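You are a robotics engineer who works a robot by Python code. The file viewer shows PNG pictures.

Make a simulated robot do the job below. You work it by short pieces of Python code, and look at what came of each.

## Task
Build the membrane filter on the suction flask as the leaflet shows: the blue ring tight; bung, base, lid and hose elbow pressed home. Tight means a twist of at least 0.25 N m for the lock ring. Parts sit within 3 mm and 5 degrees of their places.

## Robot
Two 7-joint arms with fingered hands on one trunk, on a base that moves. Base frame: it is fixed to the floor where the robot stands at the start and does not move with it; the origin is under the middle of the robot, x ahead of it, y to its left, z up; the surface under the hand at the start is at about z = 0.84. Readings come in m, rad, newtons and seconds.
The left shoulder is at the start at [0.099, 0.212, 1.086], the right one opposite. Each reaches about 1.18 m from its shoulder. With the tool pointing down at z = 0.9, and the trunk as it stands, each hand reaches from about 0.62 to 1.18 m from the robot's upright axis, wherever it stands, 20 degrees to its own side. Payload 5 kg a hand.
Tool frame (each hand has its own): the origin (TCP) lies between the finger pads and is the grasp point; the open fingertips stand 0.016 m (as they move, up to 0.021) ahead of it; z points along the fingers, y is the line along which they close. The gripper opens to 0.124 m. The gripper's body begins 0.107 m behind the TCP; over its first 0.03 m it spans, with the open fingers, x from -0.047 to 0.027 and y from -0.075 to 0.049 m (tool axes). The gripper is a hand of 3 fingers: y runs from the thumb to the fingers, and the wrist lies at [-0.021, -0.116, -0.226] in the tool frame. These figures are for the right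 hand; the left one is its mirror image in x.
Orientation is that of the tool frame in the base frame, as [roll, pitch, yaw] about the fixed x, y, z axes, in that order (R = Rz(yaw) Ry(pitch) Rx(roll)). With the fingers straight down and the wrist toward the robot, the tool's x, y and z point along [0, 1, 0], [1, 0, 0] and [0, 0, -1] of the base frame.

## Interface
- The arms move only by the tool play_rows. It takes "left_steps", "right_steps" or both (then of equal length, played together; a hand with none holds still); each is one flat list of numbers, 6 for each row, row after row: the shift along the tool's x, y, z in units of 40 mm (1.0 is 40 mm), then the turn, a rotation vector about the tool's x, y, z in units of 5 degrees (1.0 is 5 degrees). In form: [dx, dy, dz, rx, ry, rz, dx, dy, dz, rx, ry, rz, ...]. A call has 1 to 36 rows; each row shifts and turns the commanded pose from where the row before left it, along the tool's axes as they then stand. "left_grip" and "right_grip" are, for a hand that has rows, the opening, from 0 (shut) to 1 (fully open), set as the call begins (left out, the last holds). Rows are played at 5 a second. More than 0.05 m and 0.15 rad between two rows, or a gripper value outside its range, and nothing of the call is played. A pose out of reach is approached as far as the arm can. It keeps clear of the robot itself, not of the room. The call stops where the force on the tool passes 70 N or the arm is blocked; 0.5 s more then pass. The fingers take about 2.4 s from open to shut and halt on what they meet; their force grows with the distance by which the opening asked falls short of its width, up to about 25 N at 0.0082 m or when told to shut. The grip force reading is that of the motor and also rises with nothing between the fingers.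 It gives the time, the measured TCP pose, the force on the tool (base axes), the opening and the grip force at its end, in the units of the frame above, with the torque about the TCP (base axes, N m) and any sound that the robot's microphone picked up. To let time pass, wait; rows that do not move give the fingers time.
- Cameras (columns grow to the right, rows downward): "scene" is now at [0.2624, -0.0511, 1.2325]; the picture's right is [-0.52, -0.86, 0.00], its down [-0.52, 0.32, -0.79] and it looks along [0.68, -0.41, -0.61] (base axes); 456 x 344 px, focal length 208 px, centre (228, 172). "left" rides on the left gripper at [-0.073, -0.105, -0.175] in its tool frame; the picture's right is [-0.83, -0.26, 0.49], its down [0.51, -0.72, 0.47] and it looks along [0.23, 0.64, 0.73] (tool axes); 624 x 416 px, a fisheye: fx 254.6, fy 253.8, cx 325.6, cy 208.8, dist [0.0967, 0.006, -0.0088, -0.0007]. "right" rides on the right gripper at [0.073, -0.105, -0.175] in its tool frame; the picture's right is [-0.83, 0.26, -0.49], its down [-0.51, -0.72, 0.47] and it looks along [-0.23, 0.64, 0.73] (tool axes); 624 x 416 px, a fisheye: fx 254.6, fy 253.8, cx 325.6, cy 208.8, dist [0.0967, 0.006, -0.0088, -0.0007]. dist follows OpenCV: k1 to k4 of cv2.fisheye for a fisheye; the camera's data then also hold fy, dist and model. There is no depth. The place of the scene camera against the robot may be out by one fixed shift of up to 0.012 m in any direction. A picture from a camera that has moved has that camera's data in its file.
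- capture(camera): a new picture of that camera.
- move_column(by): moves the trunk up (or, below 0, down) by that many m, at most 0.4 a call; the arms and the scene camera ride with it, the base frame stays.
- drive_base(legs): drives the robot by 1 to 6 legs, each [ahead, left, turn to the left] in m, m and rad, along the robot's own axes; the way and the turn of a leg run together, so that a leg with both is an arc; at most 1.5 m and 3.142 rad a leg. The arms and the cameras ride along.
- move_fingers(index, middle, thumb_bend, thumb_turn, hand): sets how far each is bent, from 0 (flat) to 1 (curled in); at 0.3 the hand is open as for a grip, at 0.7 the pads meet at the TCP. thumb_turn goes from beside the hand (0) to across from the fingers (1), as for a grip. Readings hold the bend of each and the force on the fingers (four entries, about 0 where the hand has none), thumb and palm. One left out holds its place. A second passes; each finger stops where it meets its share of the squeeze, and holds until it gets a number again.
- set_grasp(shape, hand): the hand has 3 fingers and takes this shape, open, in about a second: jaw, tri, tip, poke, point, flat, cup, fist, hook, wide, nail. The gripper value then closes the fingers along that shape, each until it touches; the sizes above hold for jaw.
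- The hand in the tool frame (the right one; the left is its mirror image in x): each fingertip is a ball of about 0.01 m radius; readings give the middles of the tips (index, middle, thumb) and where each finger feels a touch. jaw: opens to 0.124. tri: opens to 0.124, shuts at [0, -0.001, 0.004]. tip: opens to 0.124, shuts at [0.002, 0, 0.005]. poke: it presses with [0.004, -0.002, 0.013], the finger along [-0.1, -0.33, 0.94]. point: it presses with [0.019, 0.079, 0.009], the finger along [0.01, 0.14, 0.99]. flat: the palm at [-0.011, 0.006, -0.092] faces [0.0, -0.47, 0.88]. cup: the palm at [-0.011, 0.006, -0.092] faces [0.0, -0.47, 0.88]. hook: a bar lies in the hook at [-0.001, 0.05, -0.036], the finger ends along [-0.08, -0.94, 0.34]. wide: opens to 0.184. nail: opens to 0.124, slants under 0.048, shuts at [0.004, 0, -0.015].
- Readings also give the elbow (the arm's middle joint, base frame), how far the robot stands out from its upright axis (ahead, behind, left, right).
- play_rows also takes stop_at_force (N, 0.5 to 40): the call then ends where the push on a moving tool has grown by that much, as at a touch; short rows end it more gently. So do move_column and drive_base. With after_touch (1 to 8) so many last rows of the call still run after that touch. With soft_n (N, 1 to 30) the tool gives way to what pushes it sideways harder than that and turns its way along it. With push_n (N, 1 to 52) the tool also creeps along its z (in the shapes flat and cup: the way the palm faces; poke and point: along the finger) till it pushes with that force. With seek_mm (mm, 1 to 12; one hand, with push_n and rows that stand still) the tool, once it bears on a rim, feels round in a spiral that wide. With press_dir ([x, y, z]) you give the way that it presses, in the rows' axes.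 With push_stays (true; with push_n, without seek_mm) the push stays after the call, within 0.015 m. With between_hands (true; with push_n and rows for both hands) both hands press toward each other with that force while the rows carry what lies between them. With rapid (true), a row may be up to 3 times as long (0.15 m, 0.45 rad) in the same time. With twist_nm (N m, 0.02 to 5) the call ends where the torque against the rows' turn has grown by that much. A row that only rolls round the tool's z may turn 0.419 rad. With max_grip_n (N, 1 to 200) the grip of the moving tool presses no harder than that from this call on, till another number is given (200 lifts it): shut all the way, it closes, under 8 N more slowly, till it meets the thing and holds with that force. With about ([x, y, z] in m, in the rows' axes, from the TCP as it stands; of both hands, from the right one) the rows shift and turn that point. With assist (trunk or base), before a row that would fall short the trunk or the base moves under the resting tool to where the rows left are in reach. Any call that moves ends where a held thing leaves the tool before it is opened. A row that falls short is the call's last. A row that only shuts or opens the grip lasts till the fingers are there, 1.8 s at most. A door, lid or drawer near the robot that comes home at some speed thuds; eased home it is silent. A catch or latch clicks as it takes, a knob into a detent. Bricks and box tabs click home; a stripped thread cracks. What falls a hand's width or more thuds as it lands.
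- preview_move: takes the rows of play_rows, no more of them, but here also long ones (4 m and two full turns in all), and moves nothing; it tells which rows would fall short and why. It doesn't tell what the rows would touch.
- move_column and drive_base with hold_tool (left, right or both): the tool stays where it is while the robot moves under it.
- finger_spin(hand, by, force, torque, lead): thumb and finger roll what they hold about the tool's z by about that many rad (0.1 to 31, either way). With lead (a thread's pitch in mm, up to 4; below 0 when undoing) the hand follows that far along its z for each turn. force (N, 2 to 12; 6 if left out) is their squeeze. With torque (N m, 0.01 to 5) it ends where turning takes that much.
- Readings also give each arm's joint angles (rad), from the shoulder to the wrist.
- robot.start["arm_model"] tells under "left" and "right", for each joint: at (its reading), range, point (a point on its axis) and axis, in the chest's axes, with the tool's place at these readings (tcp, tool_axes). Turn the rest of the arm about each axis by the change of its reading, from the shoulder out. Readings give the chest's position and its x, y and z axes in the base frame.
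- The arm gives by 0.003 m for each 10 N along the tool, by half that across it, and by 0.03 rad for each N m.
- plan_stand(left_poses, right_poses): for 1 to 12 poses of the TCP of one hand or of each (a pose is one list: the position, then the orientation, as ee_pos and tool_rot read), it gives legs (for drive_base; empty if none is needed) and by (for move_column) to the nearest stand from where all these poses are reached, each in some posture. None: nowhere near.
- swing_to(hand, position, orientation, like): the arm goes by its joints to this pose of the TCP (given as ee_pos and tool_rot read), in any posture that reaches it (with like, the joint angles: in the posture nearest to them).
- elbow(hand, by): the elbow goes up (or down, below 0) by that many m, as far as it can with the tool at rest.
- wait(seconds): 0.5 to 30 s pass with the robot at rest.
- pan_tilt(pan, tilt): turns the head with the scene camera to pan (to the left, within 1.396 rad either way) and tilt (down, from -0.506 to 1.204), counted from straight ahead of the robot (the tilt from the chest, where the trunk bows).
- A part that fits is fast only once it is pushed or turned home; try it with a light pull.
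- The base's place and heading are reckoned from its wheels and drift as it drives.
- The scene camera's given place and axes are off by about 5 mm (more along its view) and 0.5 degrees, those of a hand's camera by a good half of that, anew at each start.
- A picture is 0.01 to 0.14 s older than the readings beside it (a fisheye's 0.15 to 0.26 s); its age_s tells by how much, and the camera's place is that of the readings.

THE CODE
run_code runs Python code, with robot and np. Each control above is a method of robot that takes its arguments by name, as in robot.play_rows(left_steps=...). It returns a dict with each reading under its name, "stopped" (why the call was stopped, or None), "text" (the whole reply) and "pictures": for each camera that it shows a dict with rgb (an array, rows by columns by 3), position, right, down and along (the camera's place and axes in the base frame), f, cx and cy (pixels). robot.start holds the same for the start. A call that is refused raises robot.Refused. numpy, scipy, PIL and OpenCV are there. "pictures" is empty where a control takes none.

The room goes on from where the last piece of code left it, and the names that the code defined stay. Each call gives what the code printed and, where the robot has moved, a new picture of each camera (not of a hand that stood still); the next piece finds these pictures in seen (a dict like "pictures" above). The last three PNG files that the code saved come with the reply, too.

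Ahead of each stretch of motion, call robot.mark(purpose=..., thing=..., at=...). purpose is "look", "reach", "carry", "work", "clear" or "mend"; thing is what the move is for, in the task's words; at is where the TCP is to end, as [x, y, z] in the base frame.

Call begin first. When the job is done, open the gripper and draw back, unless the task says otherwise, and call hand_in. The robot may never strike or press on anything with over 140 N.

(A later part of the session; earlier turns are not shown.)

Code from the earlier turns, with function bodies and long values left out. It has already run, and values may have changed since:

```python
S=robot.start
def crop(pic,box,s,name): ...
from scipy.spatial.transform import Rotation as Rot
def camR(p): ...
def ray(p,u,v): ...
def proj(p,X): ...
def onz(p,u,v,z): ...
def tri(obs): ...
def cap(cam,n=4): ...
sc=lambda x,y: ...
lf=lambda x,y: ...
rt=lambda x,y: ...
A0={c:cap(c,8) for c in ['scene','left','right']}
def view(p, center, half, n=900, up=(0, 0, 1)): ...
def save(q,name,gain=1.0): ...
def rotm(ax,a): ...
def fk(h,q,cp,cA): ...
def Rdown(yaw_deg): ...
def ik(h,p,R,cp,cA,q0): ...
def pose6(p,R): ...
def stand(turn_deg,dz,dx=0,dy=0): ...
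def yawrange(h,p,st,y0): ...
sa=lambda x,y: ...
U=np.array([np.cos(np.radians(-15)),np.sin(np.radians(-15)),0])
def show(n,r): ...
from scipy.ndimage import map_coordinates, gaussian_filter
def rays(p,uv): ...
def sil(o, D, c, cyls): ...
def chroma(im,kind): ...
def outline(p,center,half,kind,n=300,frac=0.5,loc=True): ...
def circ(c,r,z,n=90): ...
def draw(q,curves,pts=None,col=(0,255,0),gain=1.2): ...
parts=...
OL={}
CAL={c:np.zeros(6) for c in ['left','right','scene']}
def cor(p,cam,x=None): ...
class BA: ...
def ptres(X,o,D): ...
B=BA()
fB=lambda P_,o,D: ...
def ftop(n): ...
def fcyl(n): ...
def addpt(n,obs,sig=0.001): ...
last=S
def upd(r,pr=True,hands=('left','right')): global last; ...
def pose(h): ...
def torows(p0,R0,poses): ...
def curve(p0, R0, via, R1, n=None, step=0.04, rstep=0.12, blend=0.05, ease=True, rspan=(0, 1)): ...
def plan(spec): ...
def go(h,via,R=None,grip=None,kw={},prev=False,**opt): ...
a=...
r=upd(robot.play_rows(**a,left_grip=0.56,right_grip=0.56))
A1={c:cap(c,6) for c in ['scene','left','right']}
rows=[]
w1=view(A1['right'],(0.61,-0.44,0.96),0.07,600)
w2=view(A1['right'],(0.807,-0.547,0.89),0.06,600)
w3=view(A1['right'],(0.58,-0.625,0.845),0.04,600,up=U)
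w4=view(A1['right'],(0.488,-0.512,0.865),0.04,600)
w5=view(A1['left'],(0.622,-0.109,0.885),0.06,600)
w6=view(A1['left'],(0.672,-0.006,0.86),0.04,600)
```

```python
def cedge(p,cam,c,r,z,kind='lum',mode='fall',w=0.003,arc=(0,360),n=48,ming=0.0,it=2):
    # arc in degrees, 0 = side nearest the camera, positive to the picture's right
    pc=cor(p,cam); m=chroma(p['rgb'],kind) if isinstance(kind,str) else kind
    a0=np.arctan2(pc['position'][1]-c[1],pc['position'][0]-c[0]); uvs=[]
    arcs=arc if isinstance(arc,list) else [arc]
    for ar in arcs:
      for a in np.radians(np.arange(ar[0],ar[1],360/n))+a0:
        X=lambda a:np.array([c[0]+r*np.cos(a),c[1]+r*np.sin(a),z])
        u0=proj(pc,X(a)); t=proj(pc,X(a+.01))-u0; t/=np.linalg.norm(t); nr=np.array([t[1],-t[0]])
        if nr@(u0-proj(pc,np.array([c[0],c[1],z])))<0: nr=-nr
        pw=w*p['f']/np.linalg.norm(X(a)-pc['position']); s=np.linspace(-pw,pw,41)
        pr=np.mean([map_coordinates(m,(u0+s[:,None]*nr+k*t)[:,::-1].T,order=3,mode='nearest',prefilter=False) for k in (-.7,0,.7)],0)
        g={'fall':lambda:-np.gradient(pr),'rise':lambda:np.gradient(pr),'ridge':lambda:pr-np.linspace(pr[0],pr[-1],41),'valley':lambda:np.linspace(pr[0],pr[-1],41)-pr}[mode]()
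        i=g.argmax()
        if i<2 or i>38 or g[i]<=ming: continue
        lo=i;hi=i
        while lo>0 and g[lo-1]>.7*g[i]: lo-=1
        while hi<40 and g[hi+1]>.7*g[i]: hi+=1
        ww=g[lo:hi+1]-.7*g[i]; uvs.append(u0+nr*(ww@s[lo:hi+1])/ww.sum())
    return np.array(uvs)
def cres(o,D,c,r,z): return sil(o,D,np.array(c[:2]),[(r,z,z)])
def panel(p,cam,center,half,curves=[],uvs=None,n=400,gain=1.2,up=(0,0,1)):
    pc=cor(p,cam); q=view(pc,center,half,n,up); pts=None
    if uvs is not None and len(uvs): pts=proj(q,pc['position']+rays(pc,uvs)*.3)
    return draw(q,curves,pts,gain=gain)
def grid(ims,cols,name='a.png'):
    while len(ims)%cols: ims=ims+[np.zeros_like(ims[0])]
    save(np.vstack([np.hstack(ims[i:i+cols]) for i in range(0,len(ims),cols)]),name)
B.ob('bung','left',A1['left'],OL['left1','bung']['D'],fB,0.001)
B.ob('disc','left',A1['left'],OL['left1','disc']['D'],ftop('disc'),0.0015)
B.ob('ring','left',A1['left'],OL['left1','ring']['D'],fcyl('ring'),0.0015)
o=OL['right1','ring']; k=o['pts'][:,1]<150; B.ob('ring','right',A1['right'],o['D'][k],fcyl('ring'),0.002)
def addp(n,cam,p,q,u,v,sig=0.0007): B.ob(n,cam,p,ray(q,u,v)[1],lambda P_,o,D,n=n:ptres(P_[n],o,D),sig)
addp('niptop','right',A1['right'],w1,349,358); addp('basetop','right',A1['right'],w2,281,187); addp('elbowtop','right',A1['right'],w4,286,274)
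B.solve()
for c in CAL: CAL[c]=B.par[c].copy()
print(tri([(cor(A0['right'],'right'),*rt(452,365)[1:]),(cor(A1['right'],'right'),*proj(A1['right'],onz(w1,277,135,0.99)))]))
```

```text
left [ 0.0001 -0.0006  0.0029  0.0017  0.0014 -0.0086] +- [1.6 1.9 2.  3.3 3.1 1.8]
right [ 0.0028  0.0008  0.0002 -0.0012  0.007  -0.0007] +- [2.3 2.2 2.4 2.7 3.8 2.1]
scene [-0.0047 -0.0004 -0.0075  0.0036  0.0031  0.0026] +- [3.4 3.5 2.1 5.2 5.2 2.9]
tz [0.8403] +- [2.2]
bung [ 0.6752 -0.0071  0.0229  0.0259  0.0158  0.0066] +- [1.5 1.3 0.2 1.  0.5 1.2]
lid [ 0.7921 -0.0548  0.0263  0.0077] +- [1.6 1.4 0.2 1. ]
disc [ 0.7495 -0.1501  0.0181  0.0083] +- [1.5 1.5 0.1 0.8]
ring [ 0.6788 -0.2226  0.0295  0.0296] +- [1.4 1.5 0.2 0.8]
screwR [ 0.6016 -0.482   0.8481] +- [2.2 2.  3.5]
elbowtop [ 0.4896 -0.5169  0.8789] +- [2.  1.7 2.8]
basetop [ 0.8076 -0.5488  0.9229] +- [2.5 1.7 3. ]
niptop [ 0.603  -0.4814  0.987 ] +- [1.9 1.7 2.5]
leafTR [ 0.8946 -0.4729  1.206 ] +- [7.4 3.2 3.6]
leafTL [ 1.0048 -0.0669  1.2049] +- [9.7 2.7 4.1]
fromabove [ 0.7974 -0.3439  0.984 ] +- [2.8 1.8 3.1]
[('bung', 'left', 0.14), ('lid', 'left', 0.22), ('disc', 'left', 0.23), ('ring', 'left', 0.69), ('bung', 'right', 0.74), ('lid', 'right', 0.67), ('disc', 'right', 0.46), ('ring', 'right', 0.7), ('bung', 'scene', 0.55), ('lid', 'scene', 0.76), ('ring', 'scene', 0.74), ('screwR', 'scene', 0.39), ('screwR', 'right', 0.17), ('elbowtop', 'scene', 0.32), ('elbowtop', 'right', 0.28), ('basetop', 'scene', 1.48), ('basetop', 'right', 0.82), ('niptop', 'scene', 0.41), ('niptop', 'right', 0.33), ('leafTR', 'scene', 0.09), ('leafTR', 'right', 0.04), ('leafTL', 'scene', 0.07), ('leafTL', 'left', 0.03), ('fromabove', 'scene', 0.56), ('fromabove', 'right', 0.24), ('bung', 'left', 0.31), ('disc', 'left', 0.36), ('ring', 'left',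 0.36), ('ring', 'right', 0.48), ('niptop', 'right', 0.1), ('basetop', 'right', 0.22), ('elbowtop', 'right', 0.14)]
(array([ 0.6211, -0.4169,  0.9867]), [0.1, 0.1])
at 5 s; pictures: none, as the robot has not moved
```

```python
B.add('flask',[0.621,-0.417,0.9867,0.0205],[1,1,1,1]); B.add('funnel',[0.626,-0.111,0.926,0.021,0.025],[1]*5); B.add('memb',[0.582,-0.629,0.846,0.0178],[1]*4)
B.add('holder',[0.052,0.858],[1,1])
ims=[]
def addc(name,cam,p,fn,sig=0.001,half=0.04,keep=True,**k):
    c=fn(B.par); uv=cedge(p,cam,c[:2],c[3],c[2],**k)
    if keep and len(uv): B.ob(name,cam,p,rays(p,uv),lambda P_,o,D:(lambda c:cres(o,D,c,c[3],c[2]))(fn(P_)),sig)
    CK.append((p,cam,fn,half,uv)); return uv
def check(items,name='a.png',cols=4,n=300):
    grid([panel(p,cam,fn(B.par)[:3],half,[circ(fn(B.par)[:2],fn(B.par)[3],fn(B.par)[2])],uv,n=n,up=(0.01,0,1)) for p,cam,fn,half,uv in items],cols,name)
CK=[]
ffl=lambda P_:P_['flask']; ffu=lambda P_:P_['funnel'][:4]; fme=lambda P_:P_['memb']
addc('flask','right',A1['right'],ffl,mode='ridge',w=0.004,half=.03)
addc('flask','right',A0['right'],ffl,mode='ridge',w=0.005,sig=.0015,half=.03)
addc('funnel','left',A1['left'],ffu,kind='tan',mode='fall',w=0.005,arc=(90,270),half=.03)
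addc('funnel','left',A0['left'],ffu,kind='tan',mode='fall',w=0.005,arc=(80,280),half=.03)
addc('funnel','right',A0['right'],ffu,kind='tan',mode='fall',w=0.006,arc=(90,270),sig=.002,half=.03)
addc('memb','right',A1['right'],fme,mode='fall',w=0.005,half=.03)
addc('memb','scene',A0['scene'],fme,mode='fall',w=0.006,sig=.003,half=.03)
addc('memb','scene',A1['scene'],fme,mode='fall',w=0.006,sig=.003,half=.03)
B.solve()
for c in CAL: CAL[c]=B.par[c].copy()
check(CK)
```

```text
left [-0.0001 -0.001   0.0027  0.0018  0.0018 -0.0088] +- [1.6 1.9 2.  3.2 2.7 1.8]
right [0.0038 0.0019 0.0006 0.0005 0.0061 0.0003] +- [2.2 2.2 2.3 2.5 3.5 1.9]
scene [-0.0052 -0.0007 -0.0079  0.0036  0.0045  0.0032] +- [2.8 3.2 2.1 4.3 3.9 2.8]
tz [0.8405] +- [2.2]
bung [ 0.6754 -0.0074  0.0229  0.0261  0.0157  0.0067] +- [1.3 1.2 0.2 0.9 0.5 1.1]
lid [ 0.7923 -0.0551  0.0263  0.0079] +- [1.4 1.3 0.2 0.9]
disc [ 0.7498 -0.1505  0.0181  0.0084] +- [1.4 1.4 0.1 0.8]
ring [ 0.6791 -0.2231  0.0295  0.0297] +- [1.3 1.4 0.2 0.8]
screwR [ 0.6017 -0.4825  0.8483] +- [2.2 2.  3.6]
elbowtop [ 0.4898 -0.5178  0.8786] +- [1.9 1.6 2.8]
basetop [ 0.8077 -0.5497  0.923 ] +- [2.3 1.6 2.8]
niptop [ 0.6033 -0.4823  0.9869] +- [1.9 1.6 2.5]
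leafTR [ 0.8943 -0.4738  1.2063] +- [7.3 3.1 3.6]
leafTL [ 1.0056 -0.0673  1.2052] +- [9.5 2.7 4. ]
fromabove [ 0.7974 -0.3445  0.9844] +- [2.8 1.6 3.2]
flask [ 0.6206 -0.4188  0.9884  0.0203] +- [1.6 1.4 2.3 0.2]
funnel [ 0.6257 -0.11    0.9242  0.0223  0.025 ] +- [   1.3    1.4    2.3    0.3 1000. ]
memb [ 0.5797 -0.6264  0.8477  0.0185] +- [2.  1.4 2.8 0.2]
holder [0.052 0.858] +- [1000. 1000.]
[('bung', 'left', 0.15), ('lid', 'left', 0.22), ('disc', 'left', 0.23), ('ring', 'left', 0.69), ('bung', 'right', 0.73), ('lid', 'right', 0.68), ('disc', 'right', 0.48), ('ring', 'right', 0.7), ('bung', 'scene', 0.56), ('lid', 'scene', 0.76), ('ring', 'scene', 0.72), ('screwR', 'scene', 0.56), ('screwR', 'right', 0.23), ('elbowtop', 'scene', 0.39), ('elbowtop', 'right', 0.42), ('basetop', 'scene', 1.4), ('basetop', 'right', 0.6), ('niptop', 'scene', 0.28), ('niptop', 'right', 0.33), ('leafTR', 'scene', 0.14), ('leafTR', 'right', 0.06), ('leafTL', 'scene', 0.07), ('leafTL', 'left', 0.03), ('fromabove', 'scene', 0.62), ('fromabove', 'right', 0.26), ('bung', 'left', 0.31), ('disc', 'left', 0.36), ('ring', 'left', 0.36), ('ring', 'right', 0.47), ('niptop', 'right', 0.11), ('basetop', 'right', 0.19), ('elbowtop', 'right', 0.14), ('flask', 'right', 0.57), ('flask', 'right', 0.52), ('funnel', 'left', 0.1), ('funnel', 'left', 0.08), ('funnel', 'right', 0.21), ('memb', 'right', 0.09), ('memb', 'scene', 0.54), ('memb', 'scene', 0.41)]
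at 5 s; pictures: a.png
```

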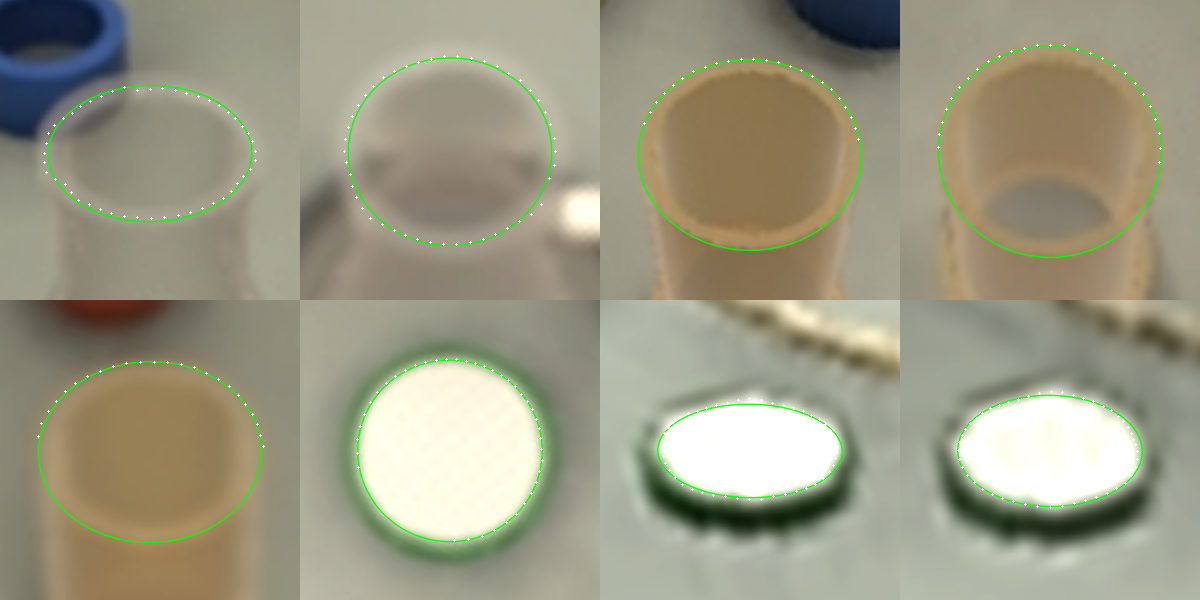

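```python
def tcp_for(c,z,R,off):
    return np.array([c[0],c[1],z])-R[:,0]*off[0]-R[:,1]*off[1]
def fingers(h):
    print('  tips',last[h+'_fingertips'],'ff',last[h+'_finger forces'],'bend',last[h+'_bend'])
def grip(h,g,n=1,**k):
    r=upd(robot.play_rows(**{h+'_steps':[0]*6*n,h+'_grip':g},**k),hands=(h,)); fingers(h); return r
Rl=Rdown(-26); t=tcp_for(B.par['bung'],0.869,Rl,(0.002,0.0005))
robot.mark(purpose='reach',thing='bung',at=t.tolist())
go('left',[t+[0,0,.03],t],Rl,kw=dict(step=0.025)); print(t)
grip('left',0.0,2)
```

```text
stopped: None t 6.1
  left [ 0.6729 -0.0082  0.8688] head -25.9 tilt 0.18 F [0.1, -0.8, -0.3] T [-0.01, 0.02, 0.02] w 0.0687 g 0.1
  | left joints allow a turn about the tool's z of: [3.84, -1.92]
[ 0.6741 -0.009   0.869 ]
stopped: None t 9.1
  left [ 0.673  -0.0082  0.8692] head -25.9 tilt 0.18 F [-0.3, 0.6, -1.1] T [-0.02, 0.01, 0.02] w 0.0 g 25.2
  | left joints allow a turn about the tool's z of: [3.84, -1.92]
  tips [[-0.0078, 0.0052, 0.005], [0.0153, 0.002, 0.0036], [0.0006, -0.0056, 0.0034]] ff [0.0, 0.1, 0.1, 0.0, 0.1, 0.1] bend [0.7, 0.72, 0.7, 1.0]
at 9 s; pictures: scene, left
```

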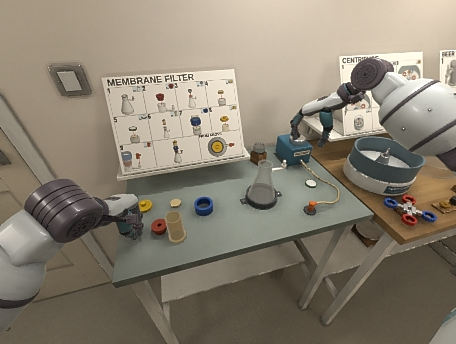

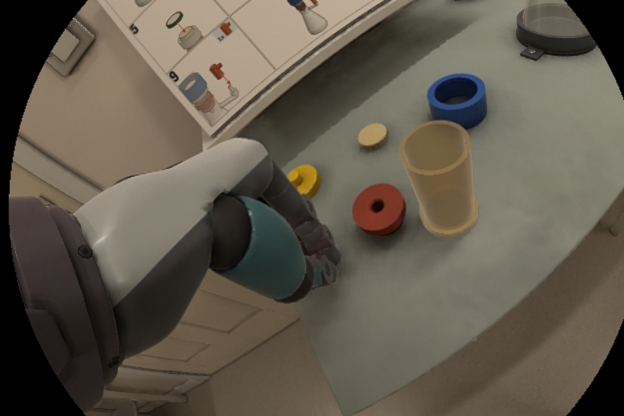

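```python
A2={c:cap(c,6) for c in ['scene','left','right']}
def tipsW(h,st=None):
    st=last if st is None else st
    p=np.array(st[h+'_ee_pos']); R=Rot.from_euler('xyz',st[h+'_tool_rot']).as_matrix(); return np.array(st[h+'_fingertips'])@R.T+p
def ball(o,X,r=0.01):
    a=X-o; a/=np.linalg.norm(a); e=np.cross(a,[0,.01,1]); e/=np.linalg.norm(e); f=np.cross(a,e); t=np.linspace(0,2*np.pi,40)
    return X+r*(np.cos(t)[:,None]*e+np.sin(t)[:,None]*f)
T=tipsW('left'); print(T)
st1={'left_ee_pos':[0.6719,-0.0069,0.9352],'left_tool_rot':Rot.from_matrix(Rdown(-25.9)).as_euler('xyz'),'left_fingertips':[[-0.0083,0.044,0.0048],[0.016,0.0438,0.0056],[0.0004,-0.0449,0.0038]]}
T1=tipsW('left',st1)
ims=[panel(A2['left'],'left',(0.665,-0.03,0.87),0.07,[ball(A2['left']['position'],x) for x in T]+[circ(B.par['bung'],.023,.8666)],n=600,gain=1.5),
 panel(A1['left'],'left',(0.672,-0.007,0.93),0.07,[ball(A1['left']['position'],x) for x in T1],n=600,gain=1.5),
 panel(A2['scene'],'scene',(0.665,-0.03,0.89),0.1,[ball(A2['scene']['position'],x) for x in T],n=600,gain=1.5),
 panel(A2['right'],'right',(0.665,-0.03,0.89),0.1,[ball(A2['right']['position'],x) for x in T],n=600,gain=1.5)]
grid(ims,2)
print(last['text'])
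```

```text
[[ 0.6743 -0.0175  0.8642]
 [ 0.6815  0.0047  0.8656]
 [ 0.6682 -0.0052  0.8658]]
time_s: 9.1
left_ee_pos: [0.673, -0.0082, 0.8692]
left_tool_rot: [3.141, 0.003, 1.119]
left_ft_force: [-0.3, 0.6, -1.1]
left_mean force: [-0.01, -0.02, 0.15]
left_ft_torque: [-0.02, 0.01, 0.02]
left_gripper_width: 0.0
left_grasp_force: 25.2
left_shape: jaw
left_bend: [0.7, 0.72, 0.7, 1.0]
left_finger forces: [0.0, 0.1, 0.1, 0.0, 0.1, 0.1]
left_fingertips: [[-0.0078, 0.0052, 0.005], [0.0153, 0.002, 0.0036], [0.0006, -0.0056, 0.0034]]
left_joint angles: [1.442, 0.595, -1.049, 2.07, 0.691, -1.438, 0.759]
left_elbow: [0.4195, 0.4528, 0.9641]
right_ee_pos: [0.6461, -0.6329, 0.9998]
right_tool_rot: [-3.139, -0.001, 1.918]
right_ft_force: [-1.2, 0.0, -1.2]
right_mean force: [-0.09, 0.01, -0.01]
right_ft_torque: [0.04, 0.0, 0.03]
right_gripper_width: 0.0687
right_grasp_force: 0.0
right_shape: jaw
right_bend: [0.48, 0.48, 0.48, 1.0]
right_finger forces: [0.0, 0.0, 0.0, 0.0, 0.1, 0.0]
right_fingertips: [[0.008, 0.0446, 0.0056], [-0.0143, 0.0443, 0.0056], [-0.0003, -0.0448, 0.0036]]
right_joint angles: [0.672, 1.23, 0.251, 1.674, 1.45, -1.377, -0.307]
right_elbow: [0.1336, -0.6651, 1.0556]
left joints allow a turn about the tool's z of: [3.84, -1.92]
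trunk travel left (down, up): [-0.395, 0.168]
robot x, y, heading: [0.0004, -0.0009, -0.001]
stands out: [0.736, 0.272, 0.544, 0.782]
chest position: [0.0621, -0.0007, 1.2096]
chest axes: [[0.8662, 0.0, -0.4997], [0.0, 1.0, 0.0], [0.4997, 0.0, 0.8662]]
head pan, tilt: [-0.543, 0.658]
at 9 s; pictures: a.png
```

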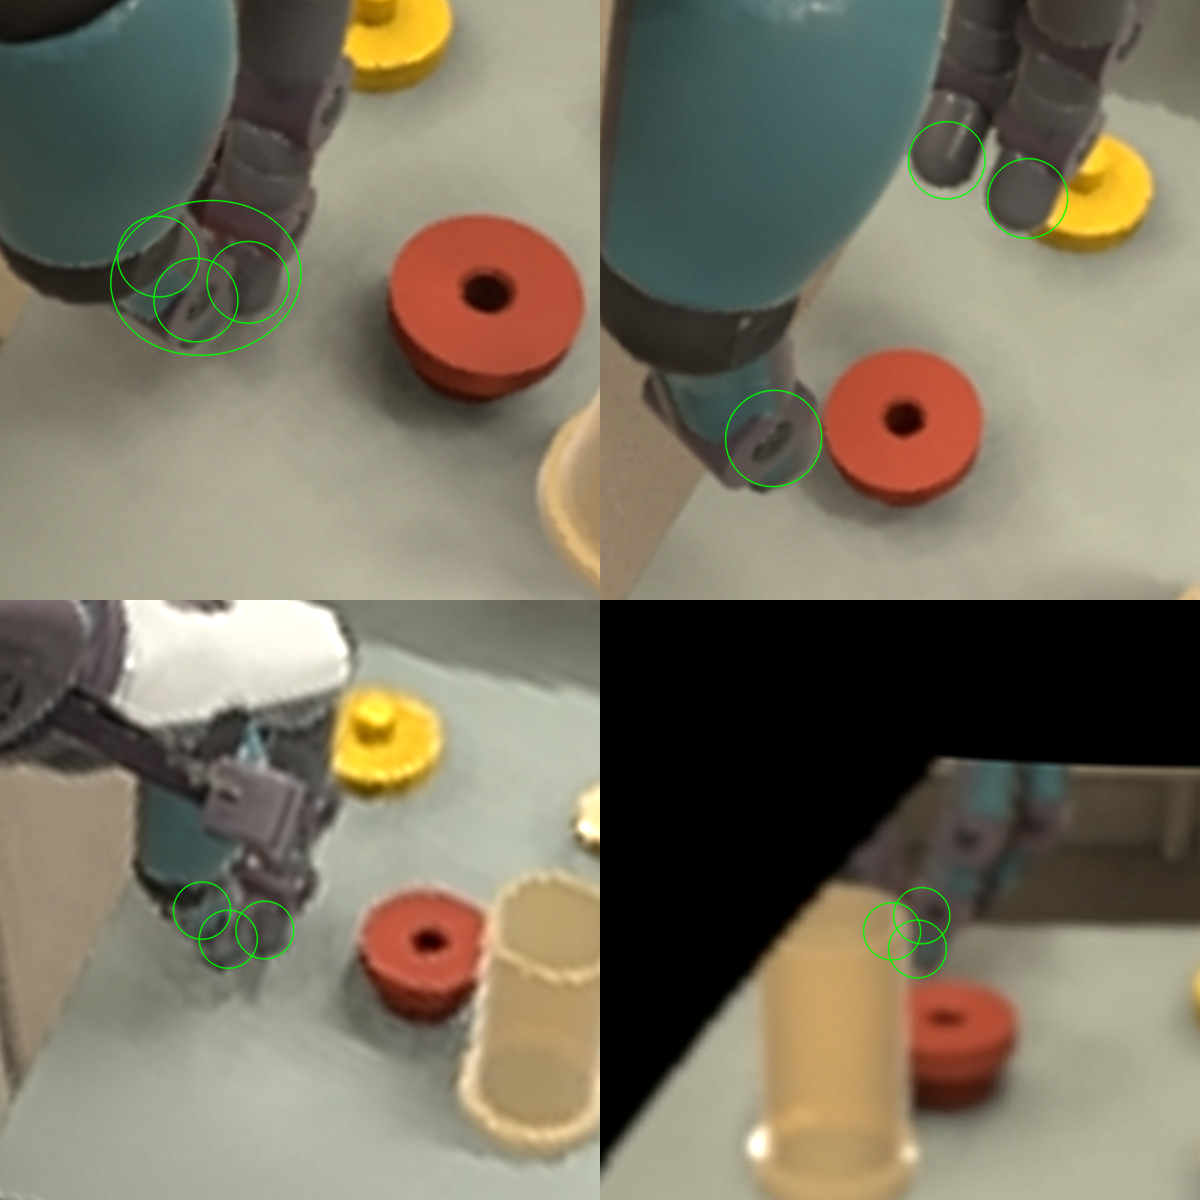

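```python
print(tri([(cor(A2['left'],'left'),377,206),(cor(A2['scene'],'scene'),159.5,224.5)]))
B.add('bung2',[0.668,-0.067]); B.add('hole',0.0055)
fB2=lambda P_,o,D:sil(o,D,P_['bung2'],[(P_['bung'][2],P_['tz'][0]+P_['bung'][3]-P_['bung'][5],P_['tz'][0]+P_['bung'][3]),(P_['bung'][4],P_['tz'][0],P_['tz'][0]+P_['bung'][3])])
o=outline(A2['left'],(0.668,-0.067,0.856),0.045,'red'); B.ob('bung2','left',A2['left'],o['D'],fB2,0.001)
B.par['bung2']=onz(cor(A2['left'],'left'),377,206,0.8666)[:2]
CK=[]
fh=lambda P_:np.r_[P_['bung2'],P_['tz'][0]+P_['bung'][3],P_['hole'][0]]
addc('hole','left',A2['left'],fh,kind='red',mode='rise',w=0.004,half=.035)
addc('hole','right',A2['right'],fh,kind='red',mode='rise',w=0.007,half=.035,sig=.004)
addc('funnel','left',A2['left'],ffu,kind='tan',mode='fall',w=0.004,arc=(80,170),half=.035)
B.solve(False); print({k:B.par[k] for k in ['bung','bung2','hole','tz','funnel','left','right']})
for c in CAL: CAL[c]=B.par[c].copy()
b=B.par['bung']; c2=B.par['bung2']; tz=B.par['tz'][0]
cv=[circ(c2,b[2],tz+b[3]),circ(c2,b[2],tz+b[3]-b[5]),circ(c2,b[4],tz)]
grid([panel(A2[c],c,np.r_[c2,0.855],0.035,k,n=400,gain=1.6) for k in ([],cv) for c in ['left','right','scene']],3)
check(CK,'b.png',3,400)
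```

```text
(array([ 0.672 , -0.0761,  0.8618]), [0.2, 0.2])
{'bung': array([ 0.6751, -0.0071,  0.0228,  0.0264,  0.0155,  0.0065]), 'bung2': array([ 0.6686, -0.0741]), 'hole': array([0.0057]), 'tz': array([0.8409]), 'funnel': array([ 0.6254, -0.1093,  0.9246,  0.0223,  0.025 ]), 'left': array([-0.0007, -0.0007,  0.0035,  0.0012,  0.0036, -0.0082]), 'right': array([ 0.0027,  0.0009,  0.0007, -0.001 ,  0.0059,  0.0003])}
at 9 s; pictures: a.png, b.png
```

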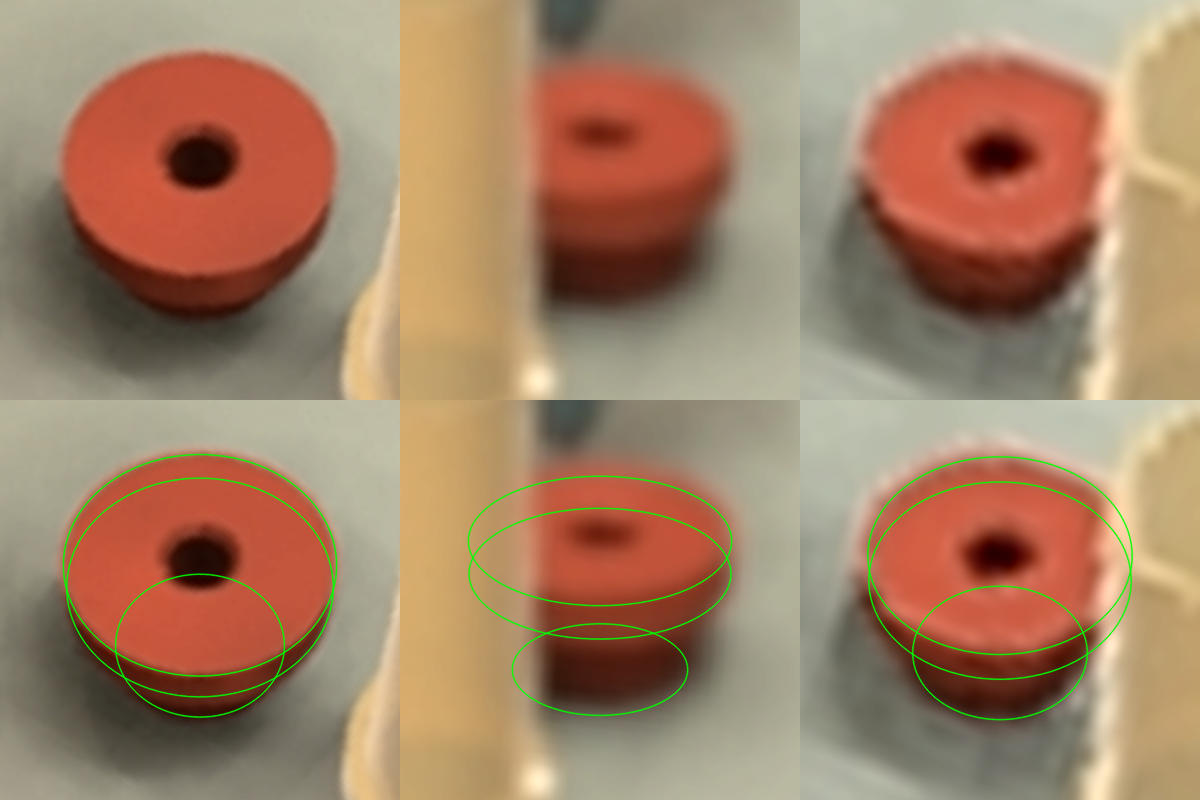

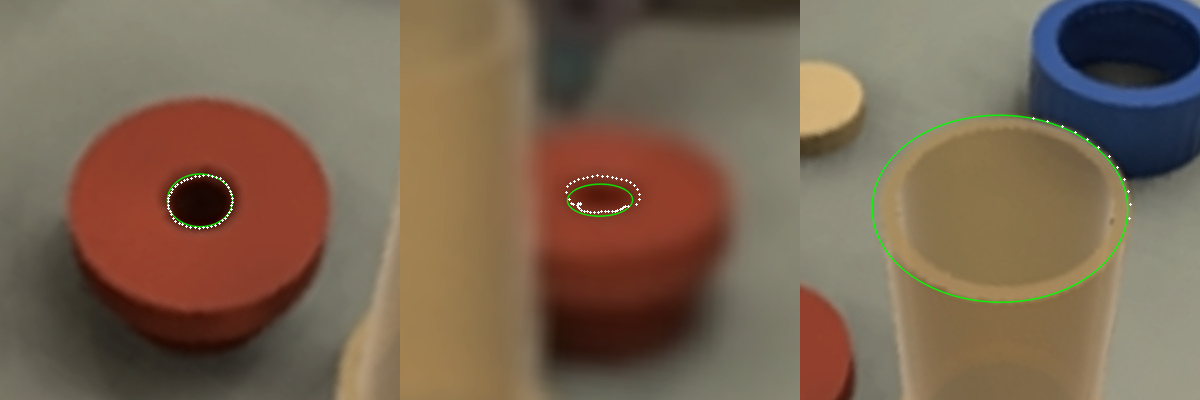

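```python
B.obs=[o for o in B.obs if not (o[0]=='hole' and o[1]=='right')]
B.add('bsh',[0.0205,0.010,0.017,0.0155],[.003,.003,.002,.003]) # flange lower r, flange thickness, plug top r, plug bottom r
def bcyl(P_,z0):
    R,H=P_['bung'][2:4]; r2,t,r3,r4=P_['bsh']
    return [(R+(r2-R)*s,z0+H-t*s,z0+H-t*s) for s in np.linspace(0,1,8)]+[(r3+(r4-r3)*s,z0+(H-t)*(1-s),z0+(H-t)*(1-s)) for s in np.linspace(0,1,8)]
fBn=lambda P_,o,D:sil(o,D,P_['bung'][:2],bcyl(P_,P_['tz'][0])); fB2n=lambda P_,o,D:sil(o,D,P_['bung2'],bcyl(P_,P_['tz'][0]))
B.obs=[o[:5]+({'bung':fBn,'bung2':fB2n}.get(o[0],o[5]),o[6]) for o in B.obs]
CK=[]
ftp=lambda P_:np.r_[P_['bung2'],P_['tz'][0]+P_['bung'][3],P_['bung'][2]]
ftp1=lambda P_:np.r_[P_['bung'][:2],P_['tz'][0]+P_['bung'][3],P_['bung'][2]]
ffb=lambda P_:np.r_[P_['bung2'],P_['tz'][0]+P_['bung'][3]-P_['bsh'][1],P_['bsh'][0]]
addc('btop','left',A2['left'],ftp,kind='red',mode='fall',w=0.003,arc=(-60,60),half=.035,sig=.0007)
addc('btop','left',A1['left'],ftp1,kind='red',mode='fall',w=0.003,arc=(-40,40),half=.035,sig=.0007)
addc('bfl','left',A2['left'],ffb,kind='red',mode='fall',w=0.0025,arc=(-25,25),half=.035,sig=.0007)
addc('btop','right',A2['right'],ftp,kind='red',mode='fall',w=0.005,arc=[(-10,40),(100,200)],half=.035,sig=.0015)
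addc('bfl','right',A2['right'],ffb,kind='red',mode='fall',w=0.005,arc=(-10,60),half=.035,sig=.0015)
addc('btop','scene',A2['scene'],ftp,kind='red',mode='fall',w=0.005,arc=[(-50,40),(150,270)],half=.035,sig=.003)
B.solve(False); print({k:(B.par[k],(B.sd[k]*1e3).round(1)) for k in ['bung','bsh','bung2','tz','funnel','flask','left','right']})
for c in CAL: CAL[c]=B.par[c].copy()
check(CK,'b.png',3,400)
```

```text
{'bung': (array([ 0.6735, -0.0064,  0.023 ,  0.0268,  0.018 ,  0.012 ]), array([   1.1,    1.1,    0.1,    0.8, 1000. ,    4. ])), 'bsh': (array([0.0214, 0.0105, 0.0171, 0.0149]), array([0.4, 0.9, 2. , 0.5])), 'bung2': (array([ 0.6671, -0.0732]), array([1.2, 1.2])), 'tz': (array([0.8411]), array([2.1])), 'funnel': (array([ 0.6242, -0.1083,  0.925 ,  0.0223,  0.025 ]), array([   1.2,    1.2,    2.2,    0.3, 1000. ])), 'flask': (array([ 0.6197, -0.4163,  0.9877,  0.0203]), array([1.5, 1.2, 2.1, 0.2])), 'left': (array([-0.0005, -0.0001,  0.0028,  0.0004,  0.003 , -0.0066]), array([1.4, 1.7, 1.9, 2.8, 2.4, 1.6])), 'right': (array([ 0.0016,  0.0002,  0.0002, -0.0025,  0.005 , -0.0002]), array([1.9, 1.9, 2.3, 2.3, 3.2, 1.8]))}
at 9 s; pictures: b.png
```

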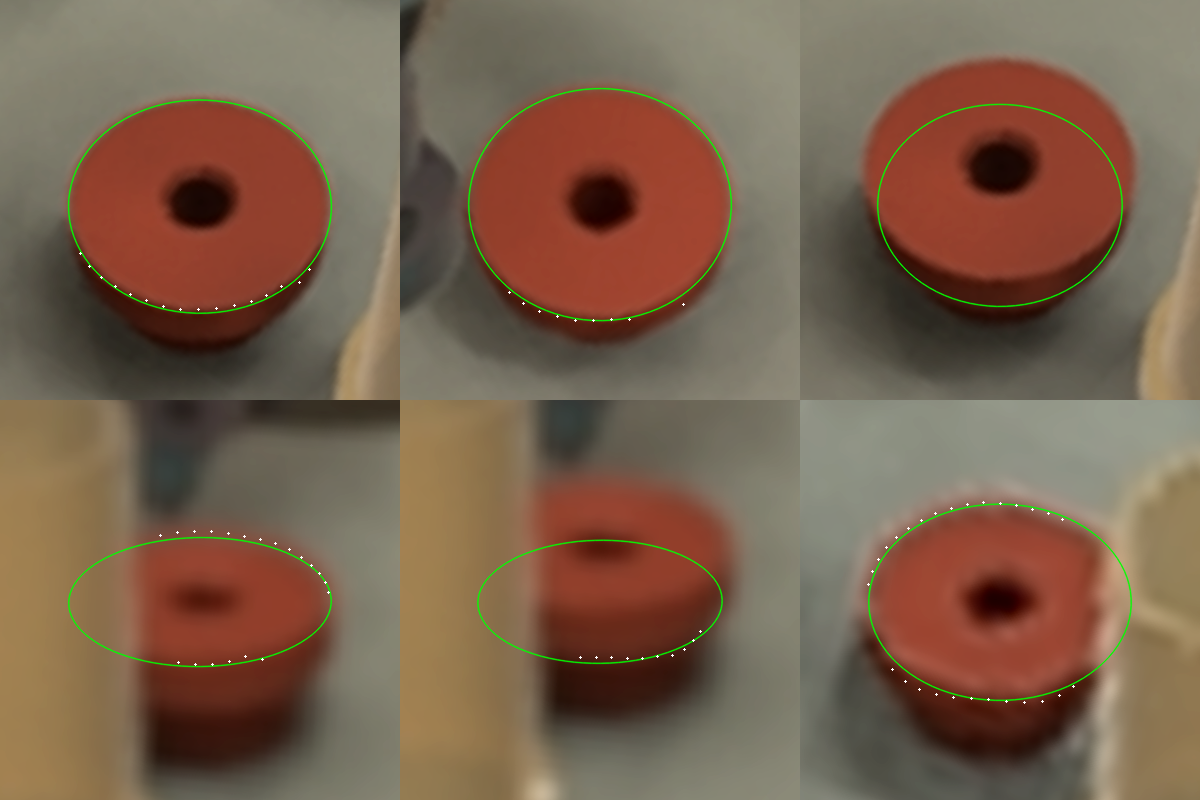

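```python
Rl=Rdown(-48); t=tcp_for(B.par['bung2'],0.873,Rl,(0.003,0.0005))
robot.mark(purpose='mend',thing='bung',at=t.tolist())
p,_=pose('left')
go('left',[p+[0,0,.04],t+[0,0,.04],t+[0,0,.027]],Rl,grip=0.54,kw=dict(step=0.018,blend=0.02,rspan=(0.1,0.9)))
fingers('left')
A3=cap('left',4); T=tipsW('left'); b=B.par['bung2']
grid([panel(A3,'left',np.r_[b,0.875],0.06,[ball(A3['position'],x,.008) for x in T]+[circ(b,.023,.868)],n=700,gain=1.5)],1)
print(t+[0,0,.027])
```

```text
stopped: None t 11.5
  left [ 0.6635 -0.074   0.8991] head -48.0 tilt 0.31 F [-0.4, -1.1, 0.9] T [-0.01, -0.01, 0.0] w 0.0665 g 0.0
  | left joints allow a turn about the tool's z of: [3.491, -2.443]
  tips [[-0.0089, 0.0431, 0.0049], [0.0159, 0.0432, 0.0049], [-0.0005, -0.0449, 0.0038]] ff [0.1, 0.1, 0.0, 0.1, 0.0, 0.1] bend [0.48, 0.49, 0.49, 1.0]
[ 0.6646 -0.0749  0.9   ]
at 12 s; pictures: scene, left, a.png
```

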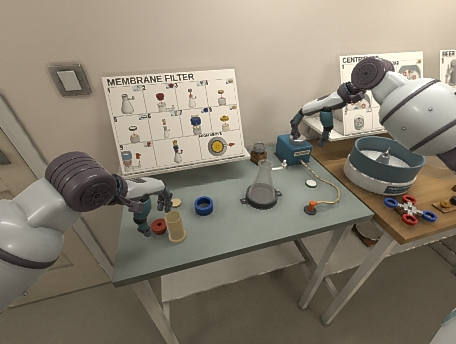

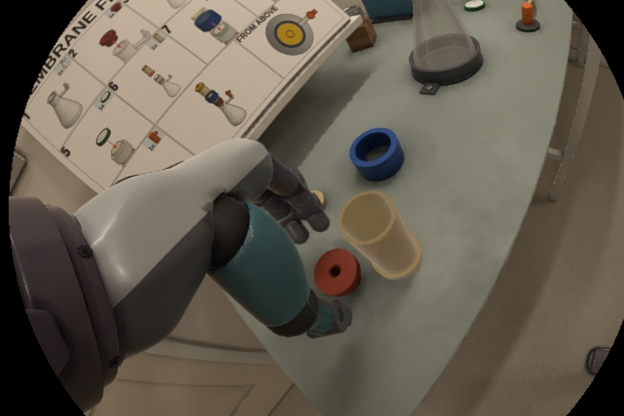

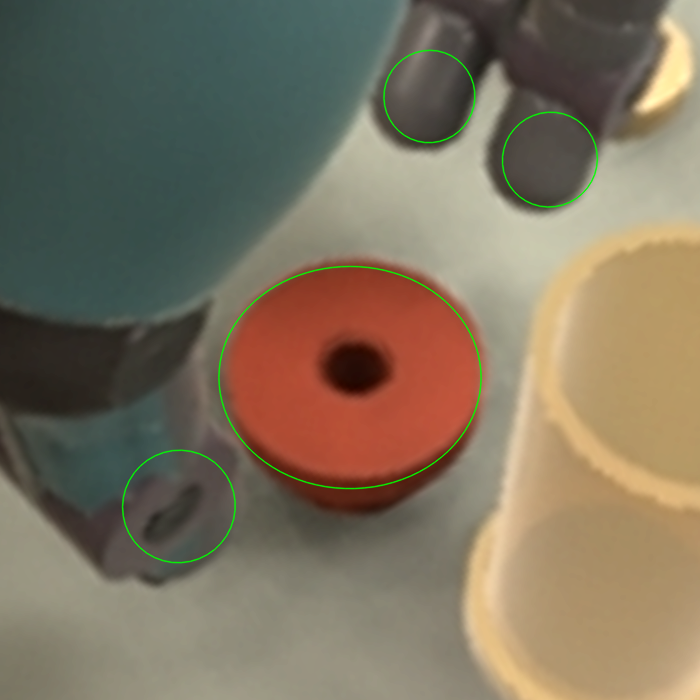

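```python
o=outline(A3,np.r_[B.par['bung2'],0.858],0.04,'red'); B.ob('bung2','left',A3,o['D'],fB2n,0.001)
CK=[]
addc('btop','left',A3,ftp,kind='red',mode='fall',w=0.003,arc=(-50,50),half=.035,sig=.0007)
addc('hole','left',A3,fh,kind='red',mode='rise',w=0.004,half=.035)
addc('funnel','left',A3,ffu,kind='tan',mode='fall',w=0.003,arc=(100,270),half=.035)
B.add('tipr',0.0085,0.002)
def addtip(cam,p,X,arc,sig=0.002):
    pc=cor(p,cam); o=pc['position']; q=view(pc,X,0.016,200); m=chroma(q['rgb'],'lum'); uv=[]
    for a in np.radians(np.arange(arc[0],arc[1],10)):
        d=np.array([np.sin(a),np.cos(a)]); s=np.linspace(35,80,46); L=99.5+s[:,None]*d
        g=np.gradient(map_coordinates(m,[L[:,1],L[:,0]],order=1)); g=np.maximum(g-.7*g.max(),0); uv.append(99.5+d*(g@s)/g.sum())
    Dq=rays(q,np.array(uv)); u=proj(pc,o+Dq*.2)
    def fn(P_,o,D):
        e=X-o; return np.linalg.norm(e-D*(D@e)[:,None],axis=1)-P_['tipr'][0]
    B.ob('tip',cam,p,rays(p,u),fn,sig); return draw(q,[],uv,gain=1.5)
ti=[addtip('left',A3,T[0],(-100,60)),addtip('left',A3,T[1],(-70,70)),addtip('left',A1['left'],T1[0],(-100,20)),addtip('left',A1['left'],T1[1],(-70,70))]
grid(ti,4,'a.png')
def solve(keys):
    B.solve(False)
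    for k in keys: print(k,B.par[k],(B.sd[k]*1e3).round(1))
    for c in CAL: CAL[c]=B.par[c].copy()
solve(['bung','bsh','bung2','tz','funnel','flask','left','right','tipr'])
check(CK,'b.png',3,400)
```

```text
bung [ 0.6724 -0.0081  0.0231  0.0267  0.018   0.012 ] [   0.5    0.4    0.1    0.8 1000.     4. ]
bsh [0.0215 0.0102 0.0171 0.0152] [0.3 0.8 2.  0.4]
bung2 [ 0.6663 -0.0754] [0.5 0.4]
tz [0.8415] [1.4]
funnel [ 0.6229 -0.1109  0.9257  0.0221  0.025 ] [   0.5    0.5    1.4    0.3 1000. ]
flask [ 0.6184 -0.4182  0.9879  0.0204] [1.2 0.8 1.6 0.2]
left [ 0.0012 -0.002   0.0009 -0.0018  0.0025 -0.0053] [0.7 0.9 1.  2.3 1.7 1.1]
right [ 0.0023  0.0028 -0.0014 -0.0006  0.0073 -0.0004] [1.5 1.6 1.9 2.2 3.  1.8]
tipr [0.0094] [0.6]
at 12 s; pictures: a.png, b.png
```

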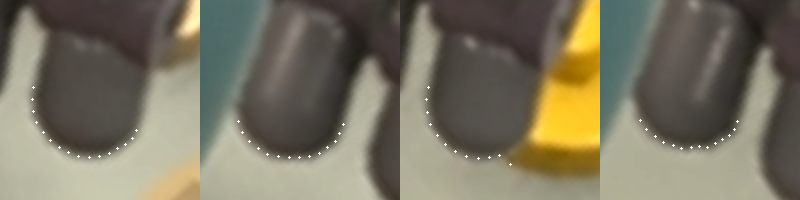

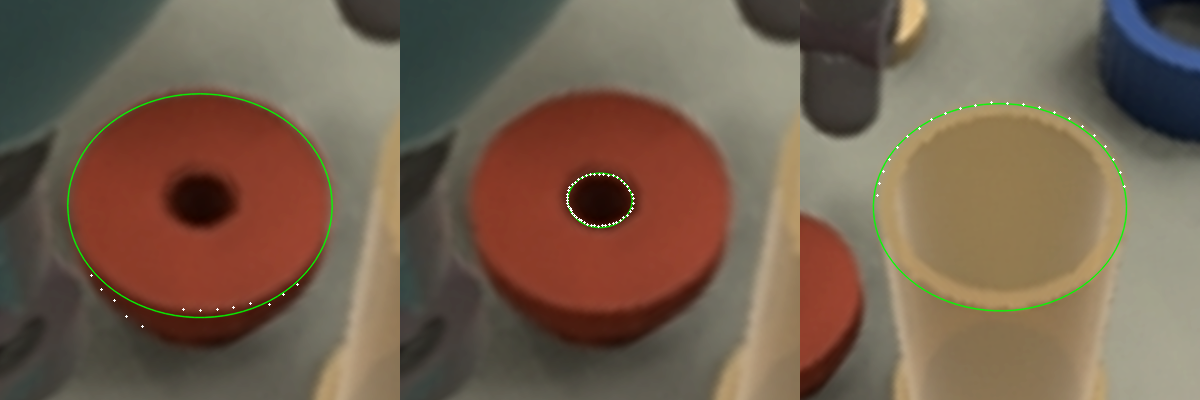

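```python
B.obs=[o for o in B.obs if o[0]!='hole']; B.pri['hole']=(B.par['hole'].copy(),np.array(0.001))
solve(['bung','bung2','tz','flask'])
t=tcp_for(B.par['bung2'],0.8735,Rl,(0.003,0.0))
go('left',[t],Rl,kw=dict(step=0.012)); print(t)
grip('left',0.0,1,max_grip_n=7)
```

```text
bung [ 0.6723 -0.008   0.0231  0.0268  0.018   0.012 ] [   0.6    0.4    0.1    0.8 1000.     4. ]
bung2 [ 0.6663 -0.0752] [0.6 0.4]
tz [0.8415] [1.4]
flask [ 0.6182 -0.4181  0.9879  0.0204] [1.2 0.8 1.6 0.2]
stopped: None t 12.9
  left [ 0.6661 -0.0773  0.8736] head -48.0 tilt 0.16 F [0.3, -0.5, -0.7] T [0.03, -0.01, 0.02] w 0.0665 g 0.1
  | left joints allow a turn about the tool's z of: [3.491, -2.269]
[ 0.6641 -0.0772  0.8735]
stopped: None t 14.6
  left [ 0.6661 -0.077   0.8739] head -47.9 tilt 0.16 F [-0.4, 0.1, 0.8] T [-0.02, -0.04, 0.0] w 0.0378 g 7.0
  | left joints allow a turn about the tool's z of: [3.491, -2.269]
  tips [[-0.0084, 0.0261, 0.0047], [0.0155, 0.0268, 0.0041], [-0.0003, -0.032, 0.0031]] ff [4.2, 1.7, 0.0, 0.1, 5.6, 0.1] bend [0.6, 0.59, 0.57, 1.0]
at 15 s; pictures: scene, left
```

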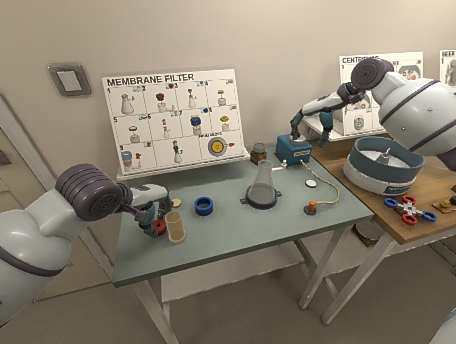

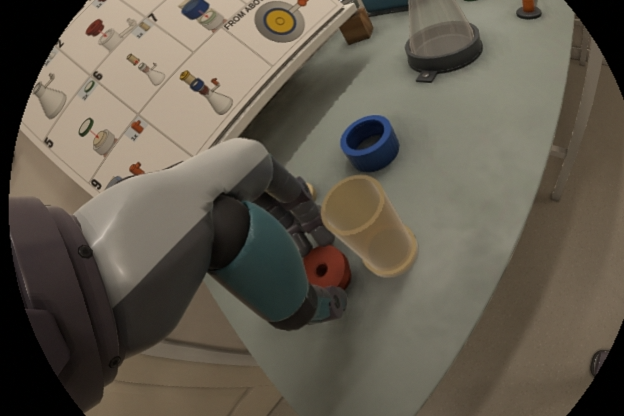

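```python
CMD={'left':(np.array([0.6664,-0.078,0.874]),Rdown(-48)),'right':(np.array([0.644,-0.633,1.0]),Rdown(20))}
def plan(spec):
    cs={h:curve(*CMD[h],s['via'],s['R'],**s.get('kw',{})) for h,s in spec.items()}
    n=max(len(c) for c in cs.values())
    for h,s in spec.items():
        if len(cs[h])<n: cs[h]=curve(*CMD[h],s['via'],s['R'],**{**s.get('kw',{}),'n':n})
    return {h+'_steps':torows(*CMD[h],c) for h,c in cs.items()},{h:c[-1] for h,c in cs.items()}
def run(spec,prev=False,**opt):
    a,end=plan(spec)
    if prev: print(len(list(a.values())[0])//6,'rows:',robot.preview_move(**a)['text']); return
    for h,s in spec.items():
        if s.get('grip') is not None: a[h+'_grip']=s['grip']
    r=upd(robot.play_rows(**a,**opt),hands=tuple(spec))
    for h in spec:
        CMD[h]=end[h]
        if r['stopped'] or 'push_n' in opt or np.linalg.norm(pose(h)[0]-end[h][0])>0.004: CMD[h]=pose(h); print('  (cmd resynced)')
        else: print('  err mm',((pose(h)[0]-end[h][0])*1e3).round(1))
    return r
def go(h,via,R=None,grip=None,kw={},prev=False,**opt):
    return run({h:dict(via=via,R=CMD[h][1] if R is None else R,grip=grip,kw=kw)},prev,**opt)
def circum(h):
    T=np.array(last[h+'_fingertips']); A=2*(T[1:,:2]-T[0,:2]); b=(T[1:,:2]**2).sum(1)-(T[0,:2]**2).sum(); c=np.linalg.solve(A,b); return c,np.linalg.norm(T[0,:2]-c)
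print(circum('left'))
A4=cap('left',4); p,R=pose('left')
c,_=circum('left'); bw=p+R@np.r_[c,0.005]
grid([panel(A4,'left',bw,0.045,[circ(bw,.023,.869)]+[ball(A4['position'],x,.009) for x in tipsW('left')],n=600,gain=1.6)],1)
print(bw)
Rl=Rdown(-28); F=B.par['flask']; t=tcp_for(F,1.035,Rl,(0.0044,-0.0018))
robot.mark(purpose='carry',thing='bung',at=t.tolist())
go('left',[(0.668,-0.078,0.99),t+[0,0.06,0.02],t],Rl,kw=dict(step=0.035,blend=0.04,rspan=(0.25,0.95)))
fingers('left'); print(circum('left'))
```

```text
(array([ 0.0044, -0.0017]), np.float64(0.03062545366174418))
[ 0.6682 -0.0728  0.8689]
stopped: stopped in row 14 (left hand): the held thing left the tool; the commanded pose is now the measured one t 17.8
  left [ 0.6217 -0.3297  1.0469] head -32.6 tilt 0.19 F [0.0, 1.4, -0.3] T [-0.03, 0.03, -0.01] w 0.0196 g 0.1
  | left joints allow a turn about the tool's z of: [2.967, -1.92] | stopped in row 14 (left hand): the held thing left the tool; the commanded pose is now the measured one
  (cmd resynced)
  tips [[-0.0093, 0.0173, 0.005], [0.016, 0.02, 0.0046], [0.0005, -0.0225, 0.0039]] ff [0.0, 0.1, 0.0, 0.0, 0.0, 0.0] bend [0.65, 0.63, 0.62, 1.0]
(array([ 0.0054, -0.0002]), np.float64(0.022827168348667833))
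at 18 s; pictures: scene, left, a.png
```

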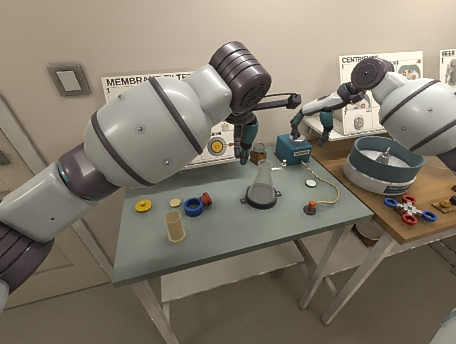

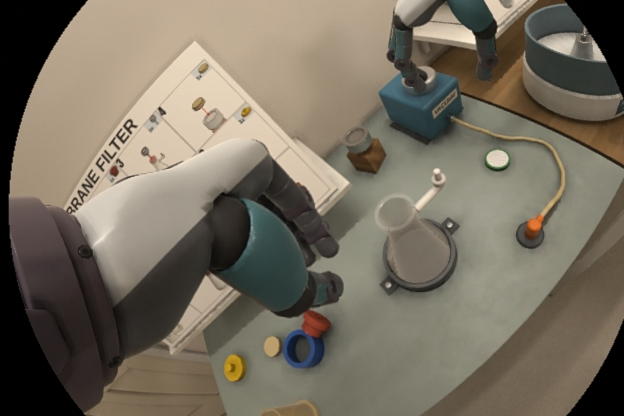

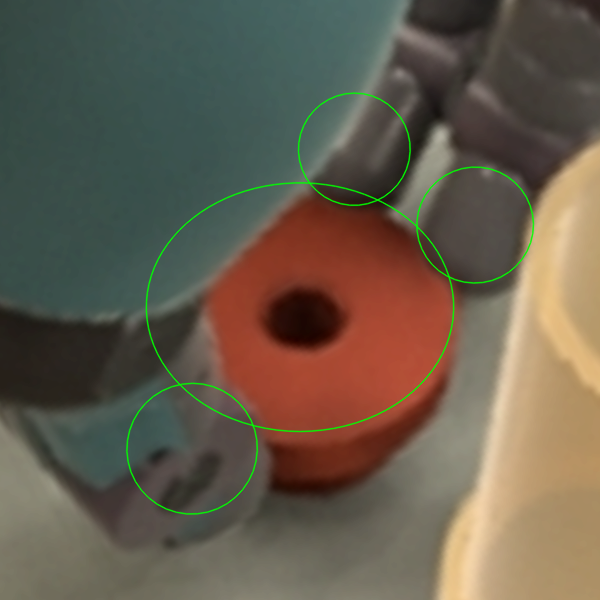

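```python
print(last['text'])
A5={c:cap(c,6) for c in ['scene','left','right']}
print(tri([(cor(A5['left'],'left'),316,323),(cor(A5['scene'],'scene'),207,199)]))
grid([panel(A5[c],c,(0.69,-0.21,0.86),0.075,n=600,gain=1.5) for c in ['left','right','scene']],2)
save(A5['right'],'b.png')
```

```text
time_s: 17.8
left_ee_pos: [0.6217, -0.3297, 1.0469]
left_tool_rot: [-3.14, 0.003, 1.002]
left_ft_force: [0.0, 1.4, -0.3]
left_ft_torque: [-0.03, 0.03, -0.01]
left_gripper_width: 0.0196
left_grasp_force: 0.1
left_shape: jaw
left_bend: [0.65, 0.63, 0.62, 1.0]
left_finger forces: [0.0, 0.1, 0.0, 0.0, 0.0, 0.0]
left_fingertips: [[-0.0093, 0.0173, 0.005], [0.016, 0.02, 0.0046], [0.0005, -0.0225, 0.0039]]
left_joint angles: [1.859, -0.047, -1.189, 1.723, 0.806, -1.651, 0.969]
left_elbow: [0.5435, 0.1564, 1.1025]
right_ee_pos: [0.6468, -0.6309, 1.0009]
right_tool_rot: [-3.138, 0.001, 1.921]
right_ft_force: [0.6, 0.5, -0.2]
right_ft_torque: [-0.05, 0.02, -0.02]
right_gripper_width: 0.0687
right_grasp_force: 0.0
right_shape: jaw
right_bend: [0.48, 0.48, 0.48, 1.0]
right_finger forces: [0.1, 0.0, 0.0, 0.0, 0.0, 0.0]
right_fingertips: [[0.008, 0.0446, 0.0056], [-0.0143, 0.0443, 0.0056], [-0.0003, -0.0448, 0.0036]]
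right_joint angles: [0.674, 1.23, 0.251, 1.674, 1.45, -1.379, -0.307]
right_elbow: [0.1372, -0.6651, 1.055]
left joints allow a turn about the tool's z of: [2.967, -1.92]
trunk travel left (down, up): [-0.394, 0.169]
robot x, y, heading: [0.0005, -0.0007, -0.001]
stands out: [0.736, 0.272, 0.285, 0.78]
chest position: [0.0643, 0.0033, 1.2094]
chest axes: [[0.8652, -0.0008, -0.5014], [-0.0004, 1.0, -0.0023], [0.5014, 0.0022, 0.8652]]
head pan, tilt: [-0.545, 0.658]
stopped in row 14 (left hand): the held thing left the tool; the commanded pose is now the measured one
(array([ 0.6906, -0.2423,  0.8656]), [2.3, 2.3])
at 18 s; pictures: a.png, b.png
```

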